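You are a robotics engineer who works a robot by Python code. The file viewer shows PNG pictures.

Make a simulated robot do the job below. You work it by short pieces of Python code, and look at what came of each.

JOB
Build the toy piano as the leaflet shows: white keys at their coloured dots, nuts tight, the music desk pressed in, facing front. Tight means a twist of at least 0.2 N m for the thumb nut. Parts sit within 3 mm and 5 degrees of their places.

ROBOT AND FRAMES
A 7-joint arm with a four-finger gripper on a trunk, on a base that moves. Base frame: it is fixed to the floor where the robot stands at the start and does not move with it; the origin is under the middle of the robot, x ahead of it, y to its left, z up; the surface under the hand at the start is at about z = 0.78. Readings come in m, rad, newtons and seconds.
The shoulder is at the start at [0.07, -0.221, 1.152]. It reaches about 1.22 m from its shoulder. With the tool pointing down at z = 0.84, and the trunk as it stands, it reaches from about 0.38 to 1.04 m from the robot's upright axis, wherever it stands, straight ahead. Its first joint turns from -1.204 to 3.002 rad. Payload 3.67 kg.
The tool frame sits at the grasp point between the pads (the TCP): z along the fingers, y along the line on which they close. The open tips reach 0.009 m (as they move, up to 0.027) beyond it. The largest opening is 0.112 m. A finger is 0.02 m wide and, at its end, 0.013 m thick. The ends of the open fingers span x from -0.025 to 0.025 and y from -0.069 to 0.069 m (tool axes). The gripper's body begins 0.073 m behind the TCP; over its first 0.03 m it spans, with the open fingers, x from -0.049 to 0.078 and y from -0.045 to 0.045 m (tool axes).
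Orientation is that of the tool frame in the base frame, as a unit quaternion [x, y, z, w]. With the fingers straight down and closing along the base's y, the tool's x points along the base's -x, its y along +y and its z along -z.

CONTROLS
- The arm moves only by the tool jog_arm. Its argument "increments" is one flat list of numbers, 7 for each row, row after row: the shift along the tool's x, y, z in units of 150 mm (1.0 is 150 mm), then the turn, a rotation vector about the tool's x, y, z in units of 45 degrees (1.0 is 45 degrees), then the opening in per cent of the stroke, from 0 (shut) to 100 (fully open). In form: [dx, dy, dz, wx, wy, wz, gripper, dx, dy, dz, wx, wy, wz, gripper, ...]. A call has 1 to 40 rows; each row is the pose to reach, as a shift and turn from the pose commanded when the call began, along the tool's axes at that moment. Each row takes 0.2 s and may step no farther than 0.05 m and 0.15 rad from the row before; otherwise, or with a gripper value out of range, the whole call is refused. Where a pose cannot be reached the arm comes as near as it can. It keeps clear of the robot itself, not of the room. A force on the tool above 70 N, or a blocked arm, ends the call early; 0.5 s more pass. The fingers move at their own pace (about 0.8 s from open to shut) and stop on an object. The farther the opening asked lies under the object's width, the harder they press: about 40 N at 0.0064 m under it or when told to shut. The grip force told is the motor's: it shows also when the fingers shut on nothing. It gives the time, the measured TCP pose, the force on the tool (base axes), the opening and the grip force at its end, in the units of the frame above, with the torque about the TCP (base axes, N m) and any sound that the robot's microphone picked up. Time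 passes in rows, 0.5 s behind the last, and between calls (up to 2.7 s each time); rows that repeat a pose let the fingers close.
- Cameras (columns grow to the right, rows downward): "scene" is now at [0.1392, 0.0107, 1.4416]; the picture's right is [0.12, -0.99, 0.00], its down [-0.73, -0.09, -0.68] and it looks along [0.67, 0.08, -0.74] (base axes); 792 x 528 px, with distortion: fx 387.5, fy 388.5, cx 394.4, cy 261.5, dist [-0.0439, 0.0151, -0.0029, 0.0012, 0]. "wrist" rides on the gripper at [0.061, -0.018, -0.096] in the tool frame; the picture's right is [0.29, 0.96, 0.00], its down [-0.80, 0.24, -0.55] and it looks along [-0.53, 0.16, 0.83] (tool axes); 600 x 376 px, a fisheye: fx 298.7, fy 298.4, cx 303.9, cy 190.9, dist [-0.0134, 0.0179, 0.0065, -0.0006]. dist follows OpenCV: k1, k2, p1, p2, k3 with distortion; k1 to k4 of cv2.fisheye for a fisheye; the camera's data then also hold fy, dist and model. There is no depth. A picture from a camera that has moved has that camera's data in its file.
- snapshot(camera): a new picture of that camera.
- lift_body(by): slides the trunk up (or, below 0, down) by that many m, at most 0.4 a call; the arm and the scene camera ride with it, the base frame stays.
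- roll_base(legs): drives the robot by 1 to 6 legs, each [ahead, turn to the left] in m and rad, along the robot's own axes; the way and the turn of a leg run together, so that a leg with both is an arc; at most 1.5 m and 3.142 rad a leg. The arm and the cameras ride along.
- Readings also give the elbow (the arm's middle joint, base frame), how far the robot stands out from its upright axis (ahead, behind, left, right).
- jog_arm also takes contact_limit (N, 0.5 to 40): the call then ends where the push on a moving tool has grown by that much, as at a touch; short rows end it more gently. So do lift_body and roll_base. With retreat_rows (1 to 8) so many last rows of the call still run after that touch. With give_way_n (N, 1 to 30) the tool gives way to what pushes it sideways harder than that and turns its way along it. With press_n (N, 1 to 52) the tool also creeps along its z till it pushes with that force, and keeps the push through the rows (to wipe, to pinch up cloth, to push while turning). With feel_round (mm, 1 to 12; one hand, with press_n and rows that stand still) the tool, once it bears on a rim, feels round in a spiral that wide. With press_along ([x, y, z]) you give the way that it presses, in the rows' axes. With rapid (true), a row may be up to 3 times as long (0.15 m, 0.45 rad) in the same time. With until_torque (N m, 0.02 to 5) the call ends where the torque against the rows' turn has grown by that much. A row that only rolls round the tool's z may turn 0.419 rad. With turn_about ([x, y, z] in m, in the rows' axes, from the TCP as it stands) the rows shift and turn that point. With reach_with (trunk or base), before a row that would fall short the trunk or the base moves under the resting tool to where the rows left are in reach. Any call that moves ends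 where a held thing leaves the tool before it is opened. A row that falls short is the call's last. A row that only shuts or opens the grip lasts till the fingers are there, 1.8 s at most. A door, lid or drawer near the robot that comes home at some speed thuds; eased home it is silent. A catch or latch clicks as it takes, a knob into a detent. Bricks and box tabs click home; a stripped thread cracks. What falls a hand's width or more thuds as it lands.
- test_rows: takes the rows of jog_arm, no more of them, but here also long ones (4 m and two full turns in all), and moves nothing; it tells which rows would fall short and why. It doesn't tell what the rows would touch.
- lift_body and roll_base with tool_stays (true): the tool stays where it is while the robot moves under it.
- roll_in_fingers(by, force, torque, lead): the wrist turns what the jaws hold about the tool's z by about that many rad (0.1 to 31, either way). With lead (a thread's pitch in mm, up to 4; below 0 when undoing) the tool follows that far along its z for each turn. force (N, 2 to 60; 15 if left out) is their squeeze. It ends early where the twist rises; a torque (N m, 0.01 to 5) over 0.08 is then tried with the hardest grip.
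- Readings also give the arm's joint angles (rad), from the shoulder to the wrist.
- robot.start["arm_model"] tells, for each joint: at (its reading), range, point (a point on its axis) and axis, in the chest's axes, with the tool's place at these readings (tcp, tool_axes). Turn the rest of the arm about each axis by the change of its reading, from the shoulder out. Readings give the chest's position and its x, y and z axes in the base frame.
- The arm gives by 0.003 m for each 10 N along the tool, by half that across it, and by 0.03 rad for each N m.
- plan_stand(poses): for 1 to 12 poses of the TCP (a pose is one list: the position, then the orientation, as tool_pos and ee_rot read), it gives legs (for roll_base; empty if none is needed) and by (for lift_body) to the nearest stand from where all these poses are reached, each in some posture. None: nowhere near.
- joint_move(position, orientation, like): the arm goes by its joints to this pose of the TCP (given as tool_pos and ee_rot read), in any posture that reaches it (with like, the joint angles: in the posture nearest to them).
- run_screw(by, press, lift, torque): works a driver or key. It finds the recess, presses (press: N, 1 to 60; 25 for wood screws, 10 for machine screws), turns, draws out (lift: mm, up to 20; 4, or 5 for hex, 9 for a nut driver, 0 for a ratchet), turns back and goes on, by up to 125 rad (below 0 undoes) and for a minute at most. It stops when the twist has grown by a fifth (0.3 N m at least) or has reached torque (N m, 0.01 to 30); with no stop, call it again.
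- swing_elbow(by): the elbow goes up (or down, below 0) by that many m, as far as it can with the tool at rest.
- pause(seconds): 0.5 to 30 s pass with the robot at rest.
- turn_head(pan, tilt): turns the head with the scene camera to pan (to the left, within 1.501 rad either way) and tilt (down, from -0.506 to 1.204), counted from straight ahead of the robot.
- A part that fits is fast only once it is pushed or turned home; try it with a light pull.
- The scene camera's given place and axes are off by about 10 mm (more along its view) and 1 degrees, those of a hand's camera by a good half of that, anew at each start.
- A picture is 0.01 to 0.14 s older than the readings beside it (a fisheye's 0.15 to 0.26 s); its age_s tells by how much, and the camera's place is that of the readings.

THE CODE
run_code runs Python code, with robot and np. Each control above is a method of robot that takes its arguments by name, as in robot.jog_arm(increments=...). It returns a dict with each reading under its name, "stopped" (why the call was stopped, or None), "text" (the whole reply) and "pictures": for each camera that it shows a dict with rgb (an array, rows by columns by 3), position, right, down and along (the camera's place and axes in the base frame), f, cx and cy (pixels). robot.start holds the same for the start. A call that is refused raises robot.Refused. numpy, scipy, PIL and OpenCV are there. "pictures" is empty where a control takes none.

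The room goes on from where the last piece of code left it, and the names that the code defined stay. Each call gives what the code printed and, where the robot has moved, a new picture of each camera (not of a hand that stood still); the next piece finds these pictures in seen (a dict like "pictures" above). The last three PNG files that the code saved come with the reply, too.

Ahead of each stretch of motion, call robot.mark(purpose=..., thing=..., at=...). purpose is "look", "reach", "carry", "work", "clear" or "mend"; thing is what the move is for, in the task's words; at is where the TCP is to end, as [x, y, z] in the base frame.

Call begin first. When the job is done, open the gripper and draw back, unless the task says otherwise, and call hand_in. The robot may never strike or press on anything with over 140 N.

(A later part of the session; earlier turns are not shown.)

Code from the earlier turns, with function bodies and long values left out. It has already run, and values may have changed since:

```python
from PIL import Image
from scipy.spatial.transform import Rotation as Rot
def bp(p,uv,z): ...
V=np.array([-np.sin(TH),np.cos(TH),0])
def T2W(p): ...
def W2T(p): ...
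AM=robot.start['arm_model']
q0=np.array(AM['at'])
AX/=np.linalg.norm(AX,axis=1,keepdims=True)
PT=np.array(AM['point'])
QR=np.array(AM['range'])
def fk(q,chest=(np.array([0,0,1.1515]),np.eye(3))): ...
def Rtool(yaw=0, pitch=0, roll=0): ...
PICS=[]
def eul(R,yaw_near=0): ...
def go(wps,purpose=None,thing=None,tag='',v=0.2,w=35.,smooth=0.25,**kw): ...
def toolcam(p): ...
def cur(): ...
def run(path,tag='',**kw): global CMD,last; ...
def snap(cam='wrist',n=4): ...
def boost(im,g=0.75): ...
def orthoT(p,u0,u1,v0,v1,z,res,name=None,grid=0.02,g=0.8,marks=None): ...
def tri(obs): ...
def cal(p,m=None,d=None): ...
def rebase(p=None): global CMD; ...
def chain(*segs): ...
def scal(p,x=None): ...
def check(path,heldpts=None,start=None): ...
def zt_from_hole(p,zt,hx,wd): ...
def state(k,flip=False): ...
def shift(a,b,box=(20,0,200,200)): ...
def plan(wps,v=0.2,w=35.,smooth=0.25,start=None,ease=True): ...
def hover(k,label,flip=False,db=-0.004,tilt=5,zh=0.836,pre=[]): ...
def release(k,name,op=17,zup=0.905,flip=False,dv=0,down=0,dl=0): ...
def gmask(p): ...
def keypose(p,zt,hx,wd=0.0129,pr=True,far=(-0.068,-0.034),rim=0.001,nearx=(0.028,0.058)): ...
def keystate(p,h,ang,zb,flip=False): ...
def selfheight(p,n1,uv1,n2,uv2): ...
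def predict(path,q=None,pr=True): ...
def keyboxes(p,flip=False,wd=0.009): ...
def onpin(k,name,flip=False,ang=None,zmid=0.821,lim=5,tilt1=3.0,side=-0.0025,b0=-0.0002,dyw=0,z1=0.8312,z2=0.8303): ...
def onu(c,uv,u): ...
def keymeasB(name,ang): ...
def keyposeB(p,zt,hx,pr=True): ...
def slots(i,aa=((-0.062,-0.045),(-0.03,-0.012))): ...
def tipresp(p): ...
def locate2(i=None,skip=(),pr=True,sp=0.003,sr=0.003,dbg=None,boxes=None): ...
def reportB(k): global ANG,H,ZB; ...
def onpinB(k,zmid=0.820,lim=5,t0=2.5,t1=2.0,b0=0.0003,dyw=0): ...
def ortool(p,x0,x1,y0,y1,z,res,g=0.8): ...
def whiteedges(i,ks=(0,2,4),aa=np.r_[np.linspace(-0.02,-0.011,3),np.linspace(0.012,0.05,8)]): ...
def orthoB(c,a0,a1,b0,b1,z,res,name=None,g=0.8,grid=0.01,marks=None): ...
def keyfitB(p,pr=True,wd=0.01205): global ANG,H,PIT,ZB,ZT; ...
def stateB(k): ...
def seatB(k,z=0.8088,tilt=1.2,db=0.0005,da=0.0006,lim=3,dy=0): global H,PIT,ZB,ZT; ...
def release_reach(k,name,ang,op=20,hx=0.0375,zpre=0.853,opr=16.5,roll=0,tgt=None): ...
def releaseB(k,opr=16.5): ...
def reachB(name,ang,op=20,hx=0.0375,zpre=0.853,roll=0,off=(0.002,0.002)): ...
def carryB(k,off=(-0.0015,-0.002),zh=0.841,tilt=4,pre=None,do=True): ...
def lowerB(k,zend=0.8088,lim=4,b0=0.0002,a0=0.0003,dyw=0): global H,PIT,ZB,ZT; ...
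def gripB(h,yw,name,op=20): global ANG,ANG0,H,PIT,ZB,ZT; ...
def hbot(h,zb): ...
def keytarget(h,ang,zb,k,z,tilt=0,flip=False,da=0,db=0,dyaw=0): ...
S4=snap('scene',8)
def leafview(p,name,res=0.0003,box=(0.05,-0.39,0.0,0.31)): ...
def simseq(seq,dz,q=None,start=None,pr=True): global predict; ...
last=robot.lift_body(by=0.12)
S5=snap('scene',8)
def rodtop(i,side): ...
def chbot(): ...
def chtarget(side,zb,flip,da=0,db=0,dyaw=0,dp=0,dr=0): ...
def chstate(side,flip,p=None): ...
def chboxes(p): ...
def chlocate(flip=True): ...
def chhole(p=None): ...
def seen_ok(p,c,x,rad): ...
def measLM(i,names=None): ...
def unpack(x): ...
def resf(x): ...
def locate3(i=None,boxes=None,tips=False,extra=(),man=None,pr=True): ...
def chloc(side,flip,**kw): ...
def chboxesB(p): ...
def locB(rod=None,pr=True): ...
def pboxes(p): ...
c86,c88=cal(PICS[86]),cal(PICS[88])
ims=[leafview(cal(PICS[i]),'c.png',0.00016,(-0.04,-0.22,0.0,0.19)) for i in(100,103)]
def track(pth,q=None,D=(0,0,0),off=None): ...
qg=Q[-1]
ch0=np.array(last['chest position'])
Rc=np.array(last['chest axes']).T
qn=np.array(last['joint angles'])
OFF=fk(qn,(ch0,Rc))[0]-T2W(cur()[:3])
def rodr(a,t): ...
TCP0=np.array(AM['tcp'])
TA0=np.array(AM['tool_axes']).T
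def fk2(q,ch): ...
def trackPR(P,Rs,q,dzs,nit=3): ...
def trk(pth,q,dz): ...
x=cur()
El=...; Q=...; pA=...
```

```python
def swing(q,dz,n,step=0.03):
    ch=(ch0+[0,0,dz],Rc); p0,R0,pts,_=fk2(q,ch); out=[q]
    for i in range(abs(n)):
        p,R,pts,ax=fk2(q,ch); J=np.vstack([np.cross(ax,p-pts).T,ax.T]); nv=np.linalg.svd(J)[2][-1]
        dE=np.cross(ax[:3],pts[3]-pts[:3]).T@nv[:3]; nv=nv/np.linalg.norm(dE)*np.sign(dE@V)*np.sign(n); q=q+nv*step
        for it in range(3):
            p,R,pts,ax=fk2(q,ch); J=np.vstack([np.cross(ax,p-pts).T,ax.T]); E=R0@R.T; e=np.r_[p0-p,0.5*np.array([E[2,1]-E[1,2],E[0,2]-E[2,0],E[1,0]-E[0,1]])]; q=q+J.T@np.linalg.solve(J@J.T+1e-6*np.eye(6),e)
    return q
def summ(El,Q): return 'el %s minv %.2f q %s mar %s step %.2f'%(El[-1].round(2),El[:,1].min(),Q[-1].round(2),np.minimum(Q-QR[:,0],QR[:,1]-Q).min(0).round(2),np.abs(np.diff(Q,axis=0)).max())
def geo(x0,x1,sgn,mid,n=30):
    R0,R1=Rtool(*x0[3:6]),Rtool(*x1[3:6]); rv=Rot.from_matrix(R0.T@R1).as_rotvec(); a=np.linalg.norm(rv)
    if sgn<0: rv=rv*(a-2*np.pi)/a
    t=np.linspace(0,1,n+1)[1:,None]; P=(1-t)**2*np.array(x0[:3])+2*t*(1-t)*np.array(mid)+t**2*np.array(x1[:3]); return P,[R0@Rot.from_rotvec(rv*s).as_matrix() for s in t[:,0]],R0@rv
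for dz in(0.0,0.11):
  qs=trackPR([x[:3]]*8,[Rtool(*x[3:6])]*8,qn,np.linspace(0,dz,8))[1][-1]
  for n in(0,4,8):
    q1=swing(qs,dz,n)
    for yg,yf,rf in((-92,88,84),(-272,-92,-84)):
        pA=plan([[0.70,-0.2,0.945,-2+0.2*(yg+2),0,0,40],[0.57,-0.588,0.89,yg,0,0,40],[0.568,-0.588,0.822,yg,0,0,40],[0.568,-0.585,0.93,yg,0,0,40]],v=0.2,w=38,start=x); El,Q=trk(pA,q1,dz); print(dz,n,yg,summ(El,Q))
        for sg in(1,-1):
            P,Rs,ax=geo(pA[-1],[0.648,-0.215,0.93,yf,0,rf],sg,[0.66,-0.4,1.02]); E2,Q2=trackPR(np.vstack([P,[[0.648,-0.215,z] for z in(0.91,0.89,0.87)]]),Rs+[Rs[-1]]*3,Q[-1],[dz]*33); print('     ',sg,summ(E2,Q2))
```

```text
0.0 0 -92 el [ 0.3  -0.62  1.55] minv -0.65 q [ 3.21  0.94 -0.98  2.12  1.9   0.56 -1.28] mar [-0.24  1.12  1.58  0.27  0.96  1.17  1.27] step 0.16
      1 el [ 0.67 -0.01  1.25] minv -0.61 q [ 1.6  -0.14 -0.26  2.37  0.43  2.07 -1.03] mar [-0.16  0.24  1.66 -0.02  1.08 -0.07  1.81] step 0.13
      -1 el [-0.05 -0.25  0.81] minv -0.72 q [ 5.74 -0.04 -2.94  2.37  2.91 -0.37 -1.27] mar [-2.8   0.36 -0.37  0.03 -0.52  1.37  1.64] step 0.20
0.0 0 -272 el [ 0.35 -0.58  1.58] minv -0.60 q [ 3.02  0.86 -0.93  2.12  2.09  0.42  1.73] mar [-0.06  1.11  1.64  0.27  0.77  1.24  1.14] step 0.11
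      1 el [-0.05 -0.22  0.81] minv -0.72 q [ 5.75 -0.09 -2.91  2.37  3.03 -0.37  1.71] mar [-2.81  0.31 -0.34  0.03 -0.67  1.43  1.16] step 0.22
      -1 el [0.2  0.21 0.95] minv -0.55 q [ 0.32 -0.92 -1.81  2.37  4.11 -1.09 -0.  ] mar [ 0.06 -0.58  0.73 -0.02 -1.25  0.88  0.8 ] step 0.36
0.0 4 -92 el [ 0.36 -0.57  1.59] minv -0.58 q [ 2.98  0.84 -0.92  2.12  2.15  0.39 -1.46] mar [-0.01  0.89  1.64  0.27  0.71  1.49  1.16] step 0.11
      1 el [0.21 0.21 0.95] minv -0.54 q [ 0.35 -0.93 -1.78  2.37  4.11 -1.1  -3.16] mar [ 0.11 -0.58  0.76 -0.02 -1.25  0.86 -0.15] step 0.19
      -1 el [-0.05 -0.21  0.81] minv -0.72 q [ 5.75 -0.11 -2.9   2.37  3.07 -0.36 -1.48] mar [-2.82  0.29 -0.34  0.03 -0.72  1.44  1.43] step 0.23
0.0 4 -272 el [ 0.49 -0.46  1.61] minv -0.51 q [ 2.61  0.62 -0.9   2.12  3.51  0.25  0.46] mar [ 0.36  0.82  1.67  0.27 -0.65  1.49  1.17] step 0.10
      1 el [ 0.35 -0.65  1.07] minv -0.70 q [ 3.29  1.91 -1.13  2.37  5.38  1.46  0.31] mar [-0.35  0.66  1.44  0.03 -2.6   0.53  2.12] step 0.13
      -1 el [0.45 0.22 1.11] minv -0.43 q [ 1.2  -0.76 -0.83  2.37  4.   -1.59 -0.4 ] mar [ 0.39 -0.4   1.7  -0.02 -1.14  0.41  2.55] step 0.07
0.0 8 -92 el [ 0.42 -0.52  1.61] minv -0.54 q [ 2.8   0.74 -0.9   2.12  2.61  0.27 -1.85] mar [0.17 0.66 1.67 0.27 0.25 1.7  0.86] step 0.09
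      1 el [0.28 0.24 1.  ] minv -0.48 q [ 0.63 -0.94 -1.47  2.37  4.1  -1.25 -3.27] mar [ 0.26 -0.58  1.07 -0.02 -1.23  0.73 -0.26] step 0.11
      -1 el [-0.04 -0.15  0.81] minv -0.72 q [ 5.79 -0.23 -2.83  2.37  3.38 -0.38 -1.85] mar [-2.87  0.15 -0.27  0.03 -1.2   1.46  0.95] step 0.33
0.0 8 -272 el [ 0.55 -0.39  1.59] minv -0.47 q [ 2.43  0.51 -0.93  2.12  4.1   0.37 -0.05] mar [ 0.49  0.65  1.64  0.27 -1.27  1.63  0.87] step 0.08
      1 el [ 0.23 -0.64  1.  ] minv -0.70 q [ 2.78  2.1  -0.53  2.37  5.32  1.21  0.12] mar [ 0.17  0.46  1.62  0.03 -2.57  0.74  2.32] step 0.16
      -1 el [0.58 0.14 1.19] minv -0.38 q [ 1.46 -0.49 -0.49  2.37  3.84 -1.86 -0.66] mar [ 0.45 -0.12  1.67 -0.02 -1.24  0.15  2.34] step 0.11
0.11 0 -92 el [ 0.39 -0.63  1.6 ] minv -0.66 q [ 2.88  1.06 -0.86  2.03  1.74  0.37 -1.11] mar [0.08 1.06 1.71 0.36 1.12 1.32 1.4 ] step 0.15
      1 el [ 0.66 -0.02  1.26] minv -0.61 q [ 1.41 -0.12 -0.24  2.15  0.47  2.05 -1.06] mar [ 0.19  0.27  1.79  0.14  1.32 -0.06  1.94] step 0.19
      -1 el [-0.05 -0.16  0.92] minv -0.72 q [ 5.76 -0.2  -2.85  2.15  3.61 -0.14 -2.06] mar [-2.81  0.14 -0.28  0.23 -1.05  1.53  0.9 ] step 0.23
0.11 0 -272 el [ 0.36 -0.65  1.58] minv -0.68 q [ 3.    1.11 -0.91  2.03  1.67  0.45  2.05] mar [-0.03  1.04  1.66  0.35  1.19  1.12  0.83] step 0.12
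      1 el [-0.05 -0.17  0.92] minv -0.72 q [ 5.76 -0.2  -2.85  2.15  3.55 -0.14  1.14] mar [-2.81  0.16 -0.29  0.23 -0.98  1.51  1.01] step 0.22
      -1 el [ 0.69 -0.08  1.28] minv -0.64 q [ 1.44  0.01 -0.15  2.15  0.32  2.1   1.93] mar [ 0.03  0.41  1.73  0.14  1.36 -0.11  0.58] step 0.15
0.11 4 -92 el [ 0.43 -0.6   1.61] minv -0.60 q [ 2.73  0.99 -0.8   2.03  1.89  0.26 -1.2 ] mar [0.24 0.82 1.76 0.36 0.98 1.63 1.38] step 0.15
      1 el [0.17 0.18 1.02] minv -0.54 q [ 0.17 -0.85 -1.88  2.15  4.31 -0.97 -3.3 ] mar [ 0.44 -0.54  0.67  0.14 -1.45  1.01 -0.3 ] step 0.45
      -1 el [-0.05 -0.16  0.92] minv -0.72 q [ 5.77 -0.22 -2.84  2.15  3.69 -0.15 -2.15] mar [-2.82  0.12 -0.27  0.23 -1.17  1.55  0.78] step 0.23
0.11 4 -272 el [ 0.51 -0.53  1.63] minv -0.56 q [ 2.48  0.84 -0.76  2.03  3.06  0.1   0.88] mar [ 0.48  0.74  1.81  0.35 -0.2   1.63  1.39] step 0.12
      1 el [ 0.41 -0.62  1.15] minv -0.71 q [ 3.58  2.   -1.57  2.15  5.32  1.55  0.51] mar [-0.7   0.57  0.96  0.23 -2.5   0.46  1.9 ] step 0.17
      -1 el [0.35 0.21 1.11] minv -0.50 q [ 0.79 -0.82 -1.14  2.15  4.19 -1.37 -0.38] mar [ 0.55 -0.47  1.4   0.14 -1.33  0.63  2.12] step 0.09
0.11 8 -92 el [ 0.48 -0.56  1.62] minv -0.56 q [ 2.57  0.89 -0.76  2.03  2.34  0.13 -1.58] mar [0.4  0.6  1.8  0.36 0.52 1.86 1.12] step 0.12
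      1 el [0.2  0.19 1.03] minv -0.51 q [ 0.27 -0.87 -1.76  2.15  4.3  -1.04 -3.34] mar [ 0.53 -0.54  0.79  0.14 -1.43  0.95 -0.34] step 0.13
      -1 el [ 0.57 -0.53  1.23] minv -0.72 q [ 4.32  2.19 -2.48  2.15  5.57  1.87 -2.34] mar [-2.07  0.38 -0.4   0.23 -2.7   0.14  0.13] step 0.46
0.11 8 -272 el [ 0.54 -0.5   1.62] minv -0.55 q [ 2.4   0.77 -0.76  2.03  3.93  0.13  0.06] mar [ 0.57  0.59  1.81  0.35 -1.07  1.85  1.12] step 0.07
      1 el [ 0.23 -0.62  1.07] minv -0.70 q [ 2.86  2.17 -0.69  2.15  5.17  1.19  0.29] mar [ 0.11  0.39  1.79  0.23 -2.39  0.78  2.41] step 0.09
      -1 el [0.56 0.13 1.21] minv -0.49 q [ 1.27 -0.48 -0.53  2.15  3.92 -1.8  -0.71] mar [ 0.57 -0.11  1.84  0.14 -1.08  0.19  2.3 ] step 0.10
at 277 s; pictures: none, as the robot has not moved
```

```python
import inspect
s=snap('scene',1)
print(type(s), s.keys() if isinstance(s,dict) else None)
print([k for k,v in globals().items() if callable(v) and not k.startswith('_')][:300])
print(cur())
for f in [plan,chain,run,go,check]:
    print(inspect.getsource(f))
```

```text
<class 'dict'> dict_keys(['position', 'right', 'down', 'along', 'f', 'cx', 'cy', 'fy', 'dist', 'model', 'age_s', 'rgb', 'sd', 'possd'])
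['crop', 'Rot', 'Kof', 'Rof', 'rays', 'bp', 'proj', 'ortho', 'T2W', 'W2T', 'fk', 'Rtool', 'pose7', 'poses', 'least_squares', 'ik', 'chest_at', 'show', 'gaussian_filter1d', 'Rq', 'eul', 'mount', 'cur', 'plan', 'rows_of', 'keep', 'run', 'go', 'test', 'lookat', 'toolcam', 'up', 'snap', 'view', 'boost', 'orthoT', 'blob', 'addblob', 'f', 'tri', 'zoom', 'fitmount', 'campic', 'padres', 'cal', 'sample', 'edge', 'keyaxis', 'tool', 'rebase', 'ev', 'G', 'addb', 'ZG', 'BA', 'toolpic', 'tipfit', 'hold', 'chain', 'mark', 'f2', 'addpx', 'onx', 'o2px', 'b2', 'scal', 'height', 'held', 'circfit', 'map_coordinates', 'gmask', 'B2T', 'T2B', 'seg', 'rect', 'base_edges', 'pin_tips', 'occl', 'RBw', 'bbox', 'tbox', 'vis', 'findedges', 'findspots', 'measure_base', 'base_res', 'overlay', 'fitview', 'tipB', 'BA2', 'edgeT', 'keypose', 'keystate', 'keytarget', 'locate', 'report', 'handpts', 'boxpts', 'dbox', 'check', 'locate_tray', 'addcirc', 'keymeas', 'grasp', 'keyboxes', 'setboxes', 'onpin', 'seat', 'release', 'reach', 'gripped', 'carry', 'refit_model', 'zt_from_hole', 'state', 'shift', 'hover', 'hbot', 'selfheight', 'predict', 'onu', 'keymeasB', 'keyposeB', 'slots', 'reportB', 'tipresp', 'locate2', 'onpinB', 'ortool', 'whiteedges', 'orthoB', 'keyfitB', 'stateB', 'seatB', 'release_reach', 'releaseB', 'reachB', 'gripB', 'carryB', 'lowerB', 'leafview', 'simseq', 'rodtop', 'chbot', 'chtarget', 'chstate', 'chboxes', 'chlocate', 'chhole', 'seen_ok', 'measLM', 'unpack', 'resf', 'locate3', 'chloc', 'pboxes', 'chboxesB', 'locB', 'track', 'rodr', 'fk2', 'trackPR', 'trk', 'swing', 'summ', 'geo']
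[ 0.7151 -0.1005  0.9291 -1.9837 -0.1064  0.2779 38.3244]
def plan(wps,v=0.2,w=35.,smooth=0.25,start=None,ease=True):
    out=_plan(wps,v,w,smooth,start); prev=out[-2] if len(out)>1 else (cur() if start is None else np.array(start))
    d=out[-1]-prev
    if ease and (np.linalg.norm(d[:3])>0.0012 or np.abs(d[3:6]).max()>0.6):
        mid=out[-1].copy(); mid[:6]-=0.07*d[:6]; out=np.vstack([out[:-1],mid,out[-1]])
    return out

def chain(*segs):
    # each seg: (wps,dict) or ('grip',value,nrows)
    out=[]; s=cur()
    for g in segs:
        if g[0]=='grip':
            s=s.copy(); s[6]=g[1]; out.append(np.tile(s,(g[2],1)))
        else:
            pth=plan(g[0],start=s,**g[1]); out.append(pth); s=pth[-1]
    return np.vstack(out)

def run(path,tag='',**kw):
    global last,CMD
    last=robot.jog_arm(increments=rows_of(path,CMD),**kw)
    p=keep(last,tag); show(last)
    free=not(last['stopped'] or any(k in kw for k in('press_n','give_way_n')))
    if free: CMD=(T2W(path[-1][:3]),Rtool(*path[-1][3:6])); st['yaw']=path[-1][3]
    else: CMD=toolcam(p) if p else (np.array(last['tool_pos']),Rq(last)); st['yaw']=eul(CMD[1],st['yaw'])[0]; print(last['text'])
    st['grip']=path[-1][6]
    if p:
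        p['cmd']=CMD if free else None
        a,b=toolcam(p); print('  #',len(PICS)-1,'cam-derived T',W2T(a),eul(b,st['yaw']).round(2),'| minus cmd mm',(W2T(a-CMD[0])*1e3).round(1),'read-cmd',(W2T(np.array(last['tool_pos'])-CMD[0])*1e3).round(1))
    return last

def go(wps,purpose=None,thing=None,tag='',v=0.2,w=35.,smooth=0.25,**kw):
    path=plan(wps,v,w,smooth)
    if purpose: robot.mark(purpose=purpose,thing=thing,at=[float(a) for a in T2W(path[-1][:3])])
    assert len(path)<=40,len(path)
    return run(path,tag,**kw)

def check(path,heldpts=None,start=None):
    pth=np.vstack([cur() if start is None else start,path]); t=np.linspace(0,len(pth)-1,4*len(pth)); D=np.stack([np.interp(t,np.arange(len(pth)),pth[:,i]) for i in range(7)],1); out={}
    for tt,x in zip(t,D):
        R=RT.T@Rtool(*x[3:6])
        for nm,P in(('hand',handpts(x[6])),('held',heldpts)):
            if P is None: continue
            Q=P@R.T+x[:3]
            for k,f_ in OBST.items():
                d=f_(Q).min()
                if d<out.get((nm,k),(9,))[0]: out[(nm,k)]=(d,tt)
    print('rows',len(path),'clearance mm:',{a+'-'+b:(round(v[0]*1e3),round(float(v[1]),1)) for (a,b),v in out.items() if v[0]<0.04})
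at 277 s; pictures: none, as the robot has not moved
```

```python
from PIL import Image
Image.fromarray(s['rgb']).resize((1584,1056),Image.LANCZOS).save('sc.png')
Image.fromarray(PICS[103]['rgb']).resize((1200,752),Image.LANCZOS).save('w103.png')
```

```text
at 277 s; pictures: sc.png, w103.png
```

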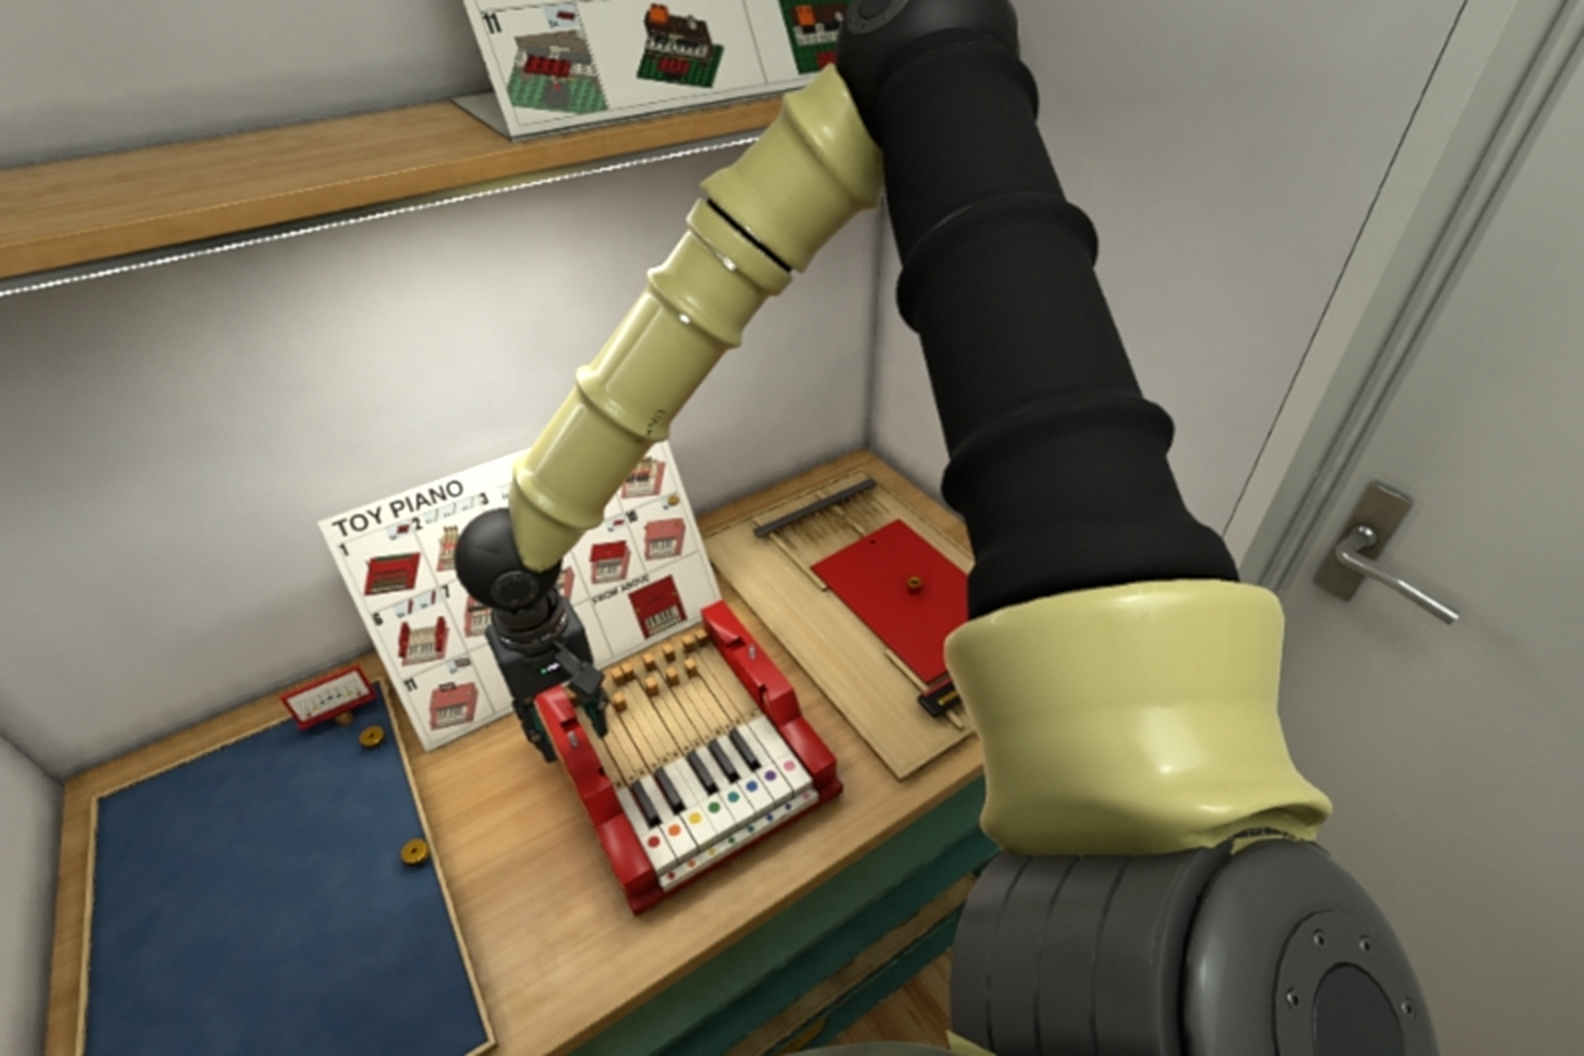

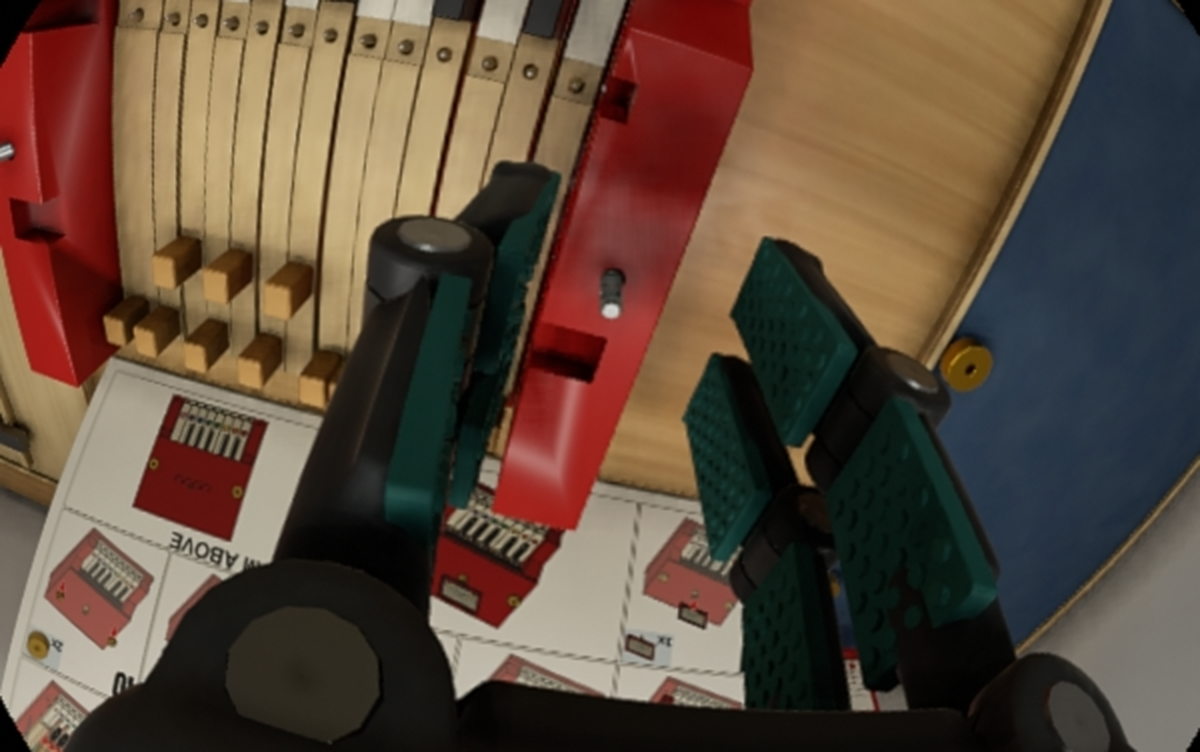

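```python
Image.fromarray(boost(PICS[88]['rgb'],0.7)).resize((1200,752),Image.LANCZOS).save('a.png')
Image.fromarray(boost(PICS[86]['rgb'],0.7)).resize((1200,752),Image.LANCZOS).save('b.png')
import os,glob
print(sorted(glob.glob('*.png'),key=os.path.getmtime)[-60:])
for i,p in enumerate(PICS):
    a,b=toolcam(p); print(i,p.get('tag'),W2T(a).round(2),eul(b).round(0),end=' | ')
```

```text
['c.png', 'sc.png', 'w103.png', 'a.png', 'b.png']
0 after base [0.56 0.3  1.06] [-17.  -0.  -0.] | 1 leafA [ 0.82 -0.08  0.97] [-12.  30.  -0.] | 2 baseA [ 0.64 -0.19  0.87] [-120.   -6.    0.] | 3 red hover [0.6  0.22 0.93] [-92.  -0.  -0.] | 4 red pre [0.6  0.19 0.84] [-92.  -0.   0.] | 5 red hammer [0.61 0.16 0.84] [-91.   0.  -0.] | 6 red pre2 [0.6  0.23 0.84] [-91.   0.  -0.] | 7 red grip [0.6  0.23 0.83] [-91.  -0.   0.] | 8 red grip2 [0.6  0.22 0.82] [-91.  -0.   0.] | 9 red over [ 0.73 -0.13  0.9 ] [-2.  0. -0.] | 10 red above pin [ 0.73 -0.13  0.87] [-2. -0. -0.] | 11 red on pin [ 0.72 -0.13  0.86] [-2. -0. -0.] | 12 red seat [ 0.72 -0.13  0.85] [-2. -0. -0.] | 13 red done [ 0.72 -0.14  0.93] [-2. -0. -0.] | 14 orange pre [0.93 0.21 0.84] [-95.   0.   0.] | 15 orange white key grip [0.93 0.21 0.82] [-95.  -0.   0.] | 16 orange hover [ 0.71 -0.16  0.88] [-2.  5. -0.] | 17 orange white key on pin [ 0.71 -0.16  0.86] [-2.  4. -0.] | 18 orange white key seat [ 0.72 -0.16  0.85] [-2.  1. -0.] | 19 orange white key done [ 0.72 -0.16  0.9 ] [-2.  1. -0.] | 20 yellow white key pre [0.63 0.22 0.85] [-92.   0.   0.] | 21 yellow white key grip [0.63 0.22 0.82] [-92.   0.   0.] | 22 yellow white key hover [ 0.71 -0.19  0.88] [-2.  5.  0.] | 23 yellow white key on pin [ 0.71 -0.19  0.86] [-2.  4. -0.] | 24 yellow white key seat [ 0.71 -0.19  0.86] [-2.  3. -0.] | 25 yellow white key seat [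 0.72 -0.18  0.85] [-2.  1. -0.] | 26 yellow white key done [ 0.71 -0.19  0.9 ] [-2.  1. -0.] | 27 green white key pre [0.85 0.2  0.84] [-91.   0.   0.] | 28 green white key grip [0.85 0.19 0.82] [-92.  -0.  -0.] | 29 green white key hover [ 0.71 -0.21  0.88] [-2.  5.  0.] | 30 green white key on pin [ 0.71 -0.2   0.86] [-2.  3.  0.] | 31 green white key seat [ 0.71 -0.2   0.85] [-2.  3. -0.] | 32 green white key done [ 0.71 -0.2   0.9 ] [-2.  2.  0.] | 33 teal white key pre [0.56 0.27 0.85] [88.  0. -0.] | 34 teal white key grip [0.56 0.26 0.82] [88. -0.  0.] | 35 teal white key hover [ 0.71 -0.23  0.88] [-2.  5. -0.] | 36 teal white key on pin [ 0.71 -0.23  0.86] [-2.  3. -0.] | 37 teal white key seat [ 0.71 -0.23  0.85] [-2.  2. -0.] | 38 teal white key done [ 0.71 -0.23  0.91] [-2.  2. -0.] | 39 blue white key pre [0.69 0.23 0.84] [88. -0.  0.] | 40 blue white key grip [0.69 0.23 0.82] [87. -0. -0.] | 41 blue mid [ 0.7  -0.08  0.95] [22.  0. -0.] | 42 blue white key hover [ 0.71 -0.26  0.87] [-2.  5. -0.] | 43 blue white key on pin [ 0.71 -0.25  0.86] [-2.  3. -1.] | 44 blue white key seat [ 0.71 -0.25  0.85] [-2.  3.  0.] | 45 blue white key done [ 0.71 -0.25  0.9 ] [-2.  3. -0.] | 46 purple rear [0.78 0.11 0.86] [-91.   0.   0.] | 47 purple pre [0.8  0.17 0.82] [-91.  -0.   0.] | 48 purple grip [0.8  0.17 0.82] [-91.  -0.   0.] | 49 purple white key hover [ 0.71 -0.28  0.88] [-2.  5. -0.] | 50 purple white key on pin [ 0.71 -0.28  0.86] [-2.  3. -0.] | 51 purple white key seat [ 0.71 -0.28  0.85] [-2.  2. -0.] | 52 purple white key done [ 0.71 -0.28  0.91] [-2.  2. -0.] | 53 pink white key pre [0.73 0.19 0.84] [-92.   1.   0.] | 54 pink white key grip [0.73 0.18 0.83] [-92.   1.   0.] | 55 pink hover [ 0.63 -0.3   0.87] [178.  -4.  -0.] | 56 pink white key on pin [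 0.63 -0.3   0.86] [178.  -2.   0.] | 57 pink white key seat [ 0.63 -0.29  0.85] [178.  -2.   0.] | 58 pink white key done [ 0.63 -0.29  0.92] [178.  -2.  -0.] | 59 b1 pre [0.76 0.16 0.85] [-92.  -0.   0.] | 60 black key grip [0.76 0.16 0.83] [-91.  -0.  -0.] | 61 b1 hover [ 0.64 -0.14  0.88] [178.  -4.  -0.] | 62 black on pin [ 0.64 -0.14  0.86] [178.  -3.   0.] | 63 b1 level [ 0.64 -0.14  0.87] [177.   5.   0.] | 64 black seat [ 0.64 -0.14  0.86] [178.   8.  -0.] | 65 black done [ 0.64 -0.14  0.91] [178.   2.   0.] | 66 b2 pre [0.89 0.2  0.85] [-92.  -0.  -0.] | 67 black key grip [0.89 0.2  0.83] [-92.  -0.  -0.] | 68 black hover [ 0.63 -0.17  0.88] [178.  -4.   0.] | 69 black seat [ 0.64 -0.17  0.85] [178.  -1.  -0.] | 70 black done [ 0.64 -0.17  0.9 ] [178.  -1.  -0.] | 71 b3 pre [0.97 0.2  0.85] [-92.   0.   0.] | 72 black key grip [0.97 0.2  0.83] [-92.   0.   0.] | 73 black hover [ 0.63 -0.21  0.88] [178.  -4.   0.] | 74 black seat [ 0.64 -0.21  0.86] [178.  -2.  -0.] | 75 black done [ 0.64 -0.21  0.91] [178.  -0.  -0.] | 76 b4 pre [1.01 0.2  0.85] [-92.  -0.  -0.] | 77 black key grip [1.   0.2  0.83] [-92.   0.   0.] | 78 black hover [ 0.63 -0.24  0.88] [178.  -3.   0.] | 79 black seat [ 0.63 -0.24  0.85] [178.  -2.   0.] | 80 black done [ 0.63 -0.23  0.91] [178.  -1.   0.] | 81 b5 pre [0.69 0.35 0.87] [178.   0.  11.] | 82 b5 grip [0.7  0.38 0.83] [178.  -0.   6.] | 83 black hover [ 0.63 -0.27  0.88] [178.  -4.   6.] | 84 black seat [ 0.63 -0.27  0.86] [178.  -2.   6.] | 85 keys done [ 0.63 -0.27  0.99] [178.  -2.   6.] | 86 A low pre [ 0.56 -0.44  0.86] [180.   0.  -0.] | 87 A low grip [ 0.56 -0.44  0.83] [180.  -0.  -0.] | 88 A slid [ 0.56 -0.43  0.83] [179.  -0.  -0.] | 89 A mid pre [ 0.68 -0.43  0.89] [179.  -0.  -0.] | 90 A grip [ 0.68 -0.43  0.86] [179.  -0.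  -0.] | 91 A hover [ 0.7  -0.33  0.96] [178.   0.   0.] | 92 A on rod [ 0.7  -0.33  0.94] [177.  -0.   0.] | 93 A down [ 0.7  -0.33  0.9 ] [178.  -0.  -0.] | 94 A down2 [ 0.7  -0.33  0.88] [177.  -0.   0.] | 95 A seat [ 0.7  -0.33  0.87] [178.  -0.   0.] | 96 A press [ 0.7  -0.33  0.87] [178.  -0.  -0.] | 97 A done [ 0.7  -0.33  0.93] [178.  -0.  -0.] | 98 B pre [ 0.71 -0.49  0.89] [179.  -0.   0.] | 99 B grip [ 0.71 -0.48  0.86] [179.   0.   0.] | 100 B hover [ 0.72 -0.1   0.97] [-3.  0. -0.] | 101 B on rod [ 0.71 -0.1   0.94] [-2. -0.  0.] | 102 B seat [ 0.71 -0.1   0.87] [-2.  0.  0.] | 103 B done [ 0.71 -0.1   0.93] [-2. -0.  0.] |
at 277 s; pictures: a.png, b.png
```

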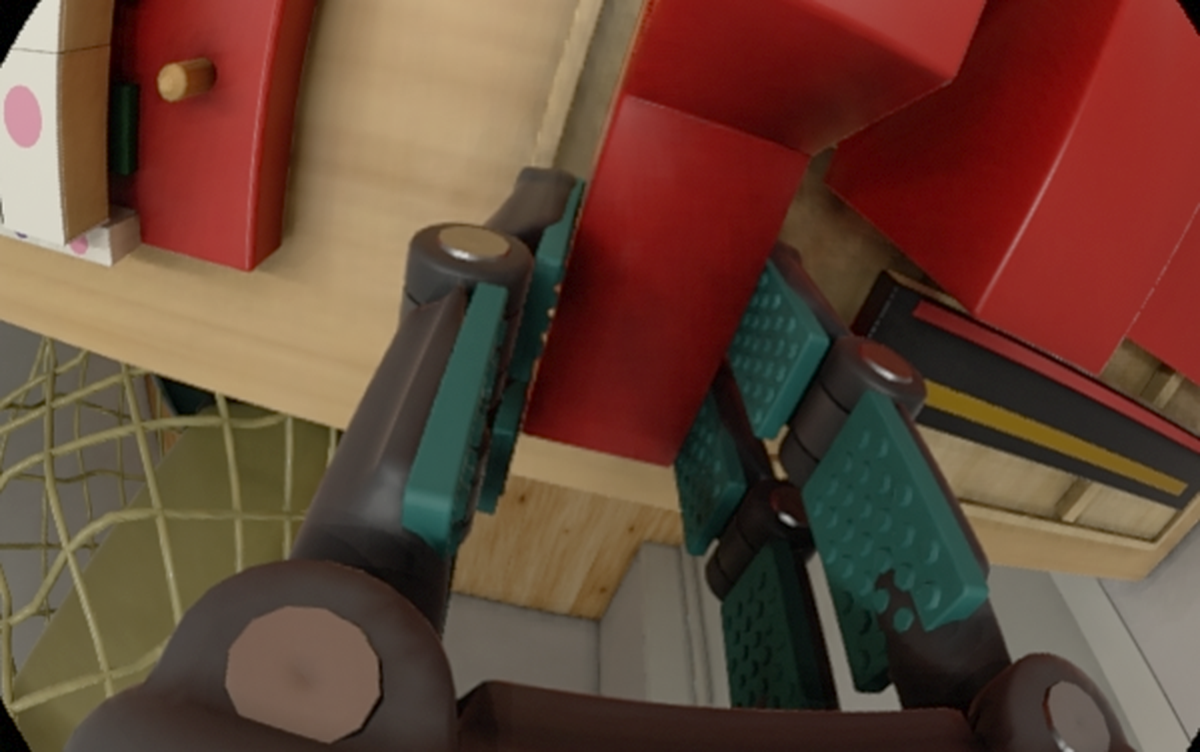

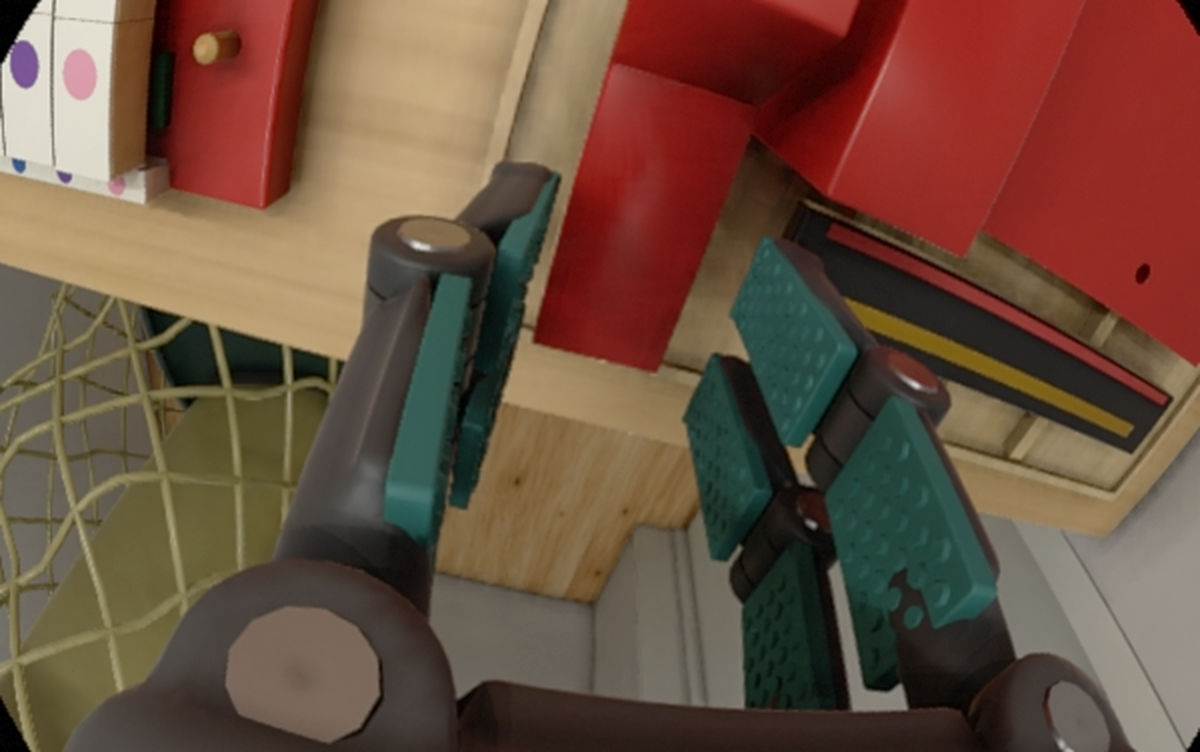

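```python
im=leafview(cal(PICS[1]),'a.png',0.0003)
im=leafview(cal(PICS[1]),'b.png',0.00012,box=(0.0,-0.22,0.09,0.21))
c=cal(PICS[88]); orthoT(c,0.52,0.64,-0.72,-0.46,0.802,0.0002,'c.png',grid=0.02);
```

```text
at 277 s; pictures: a.png, b.png, c.png
```

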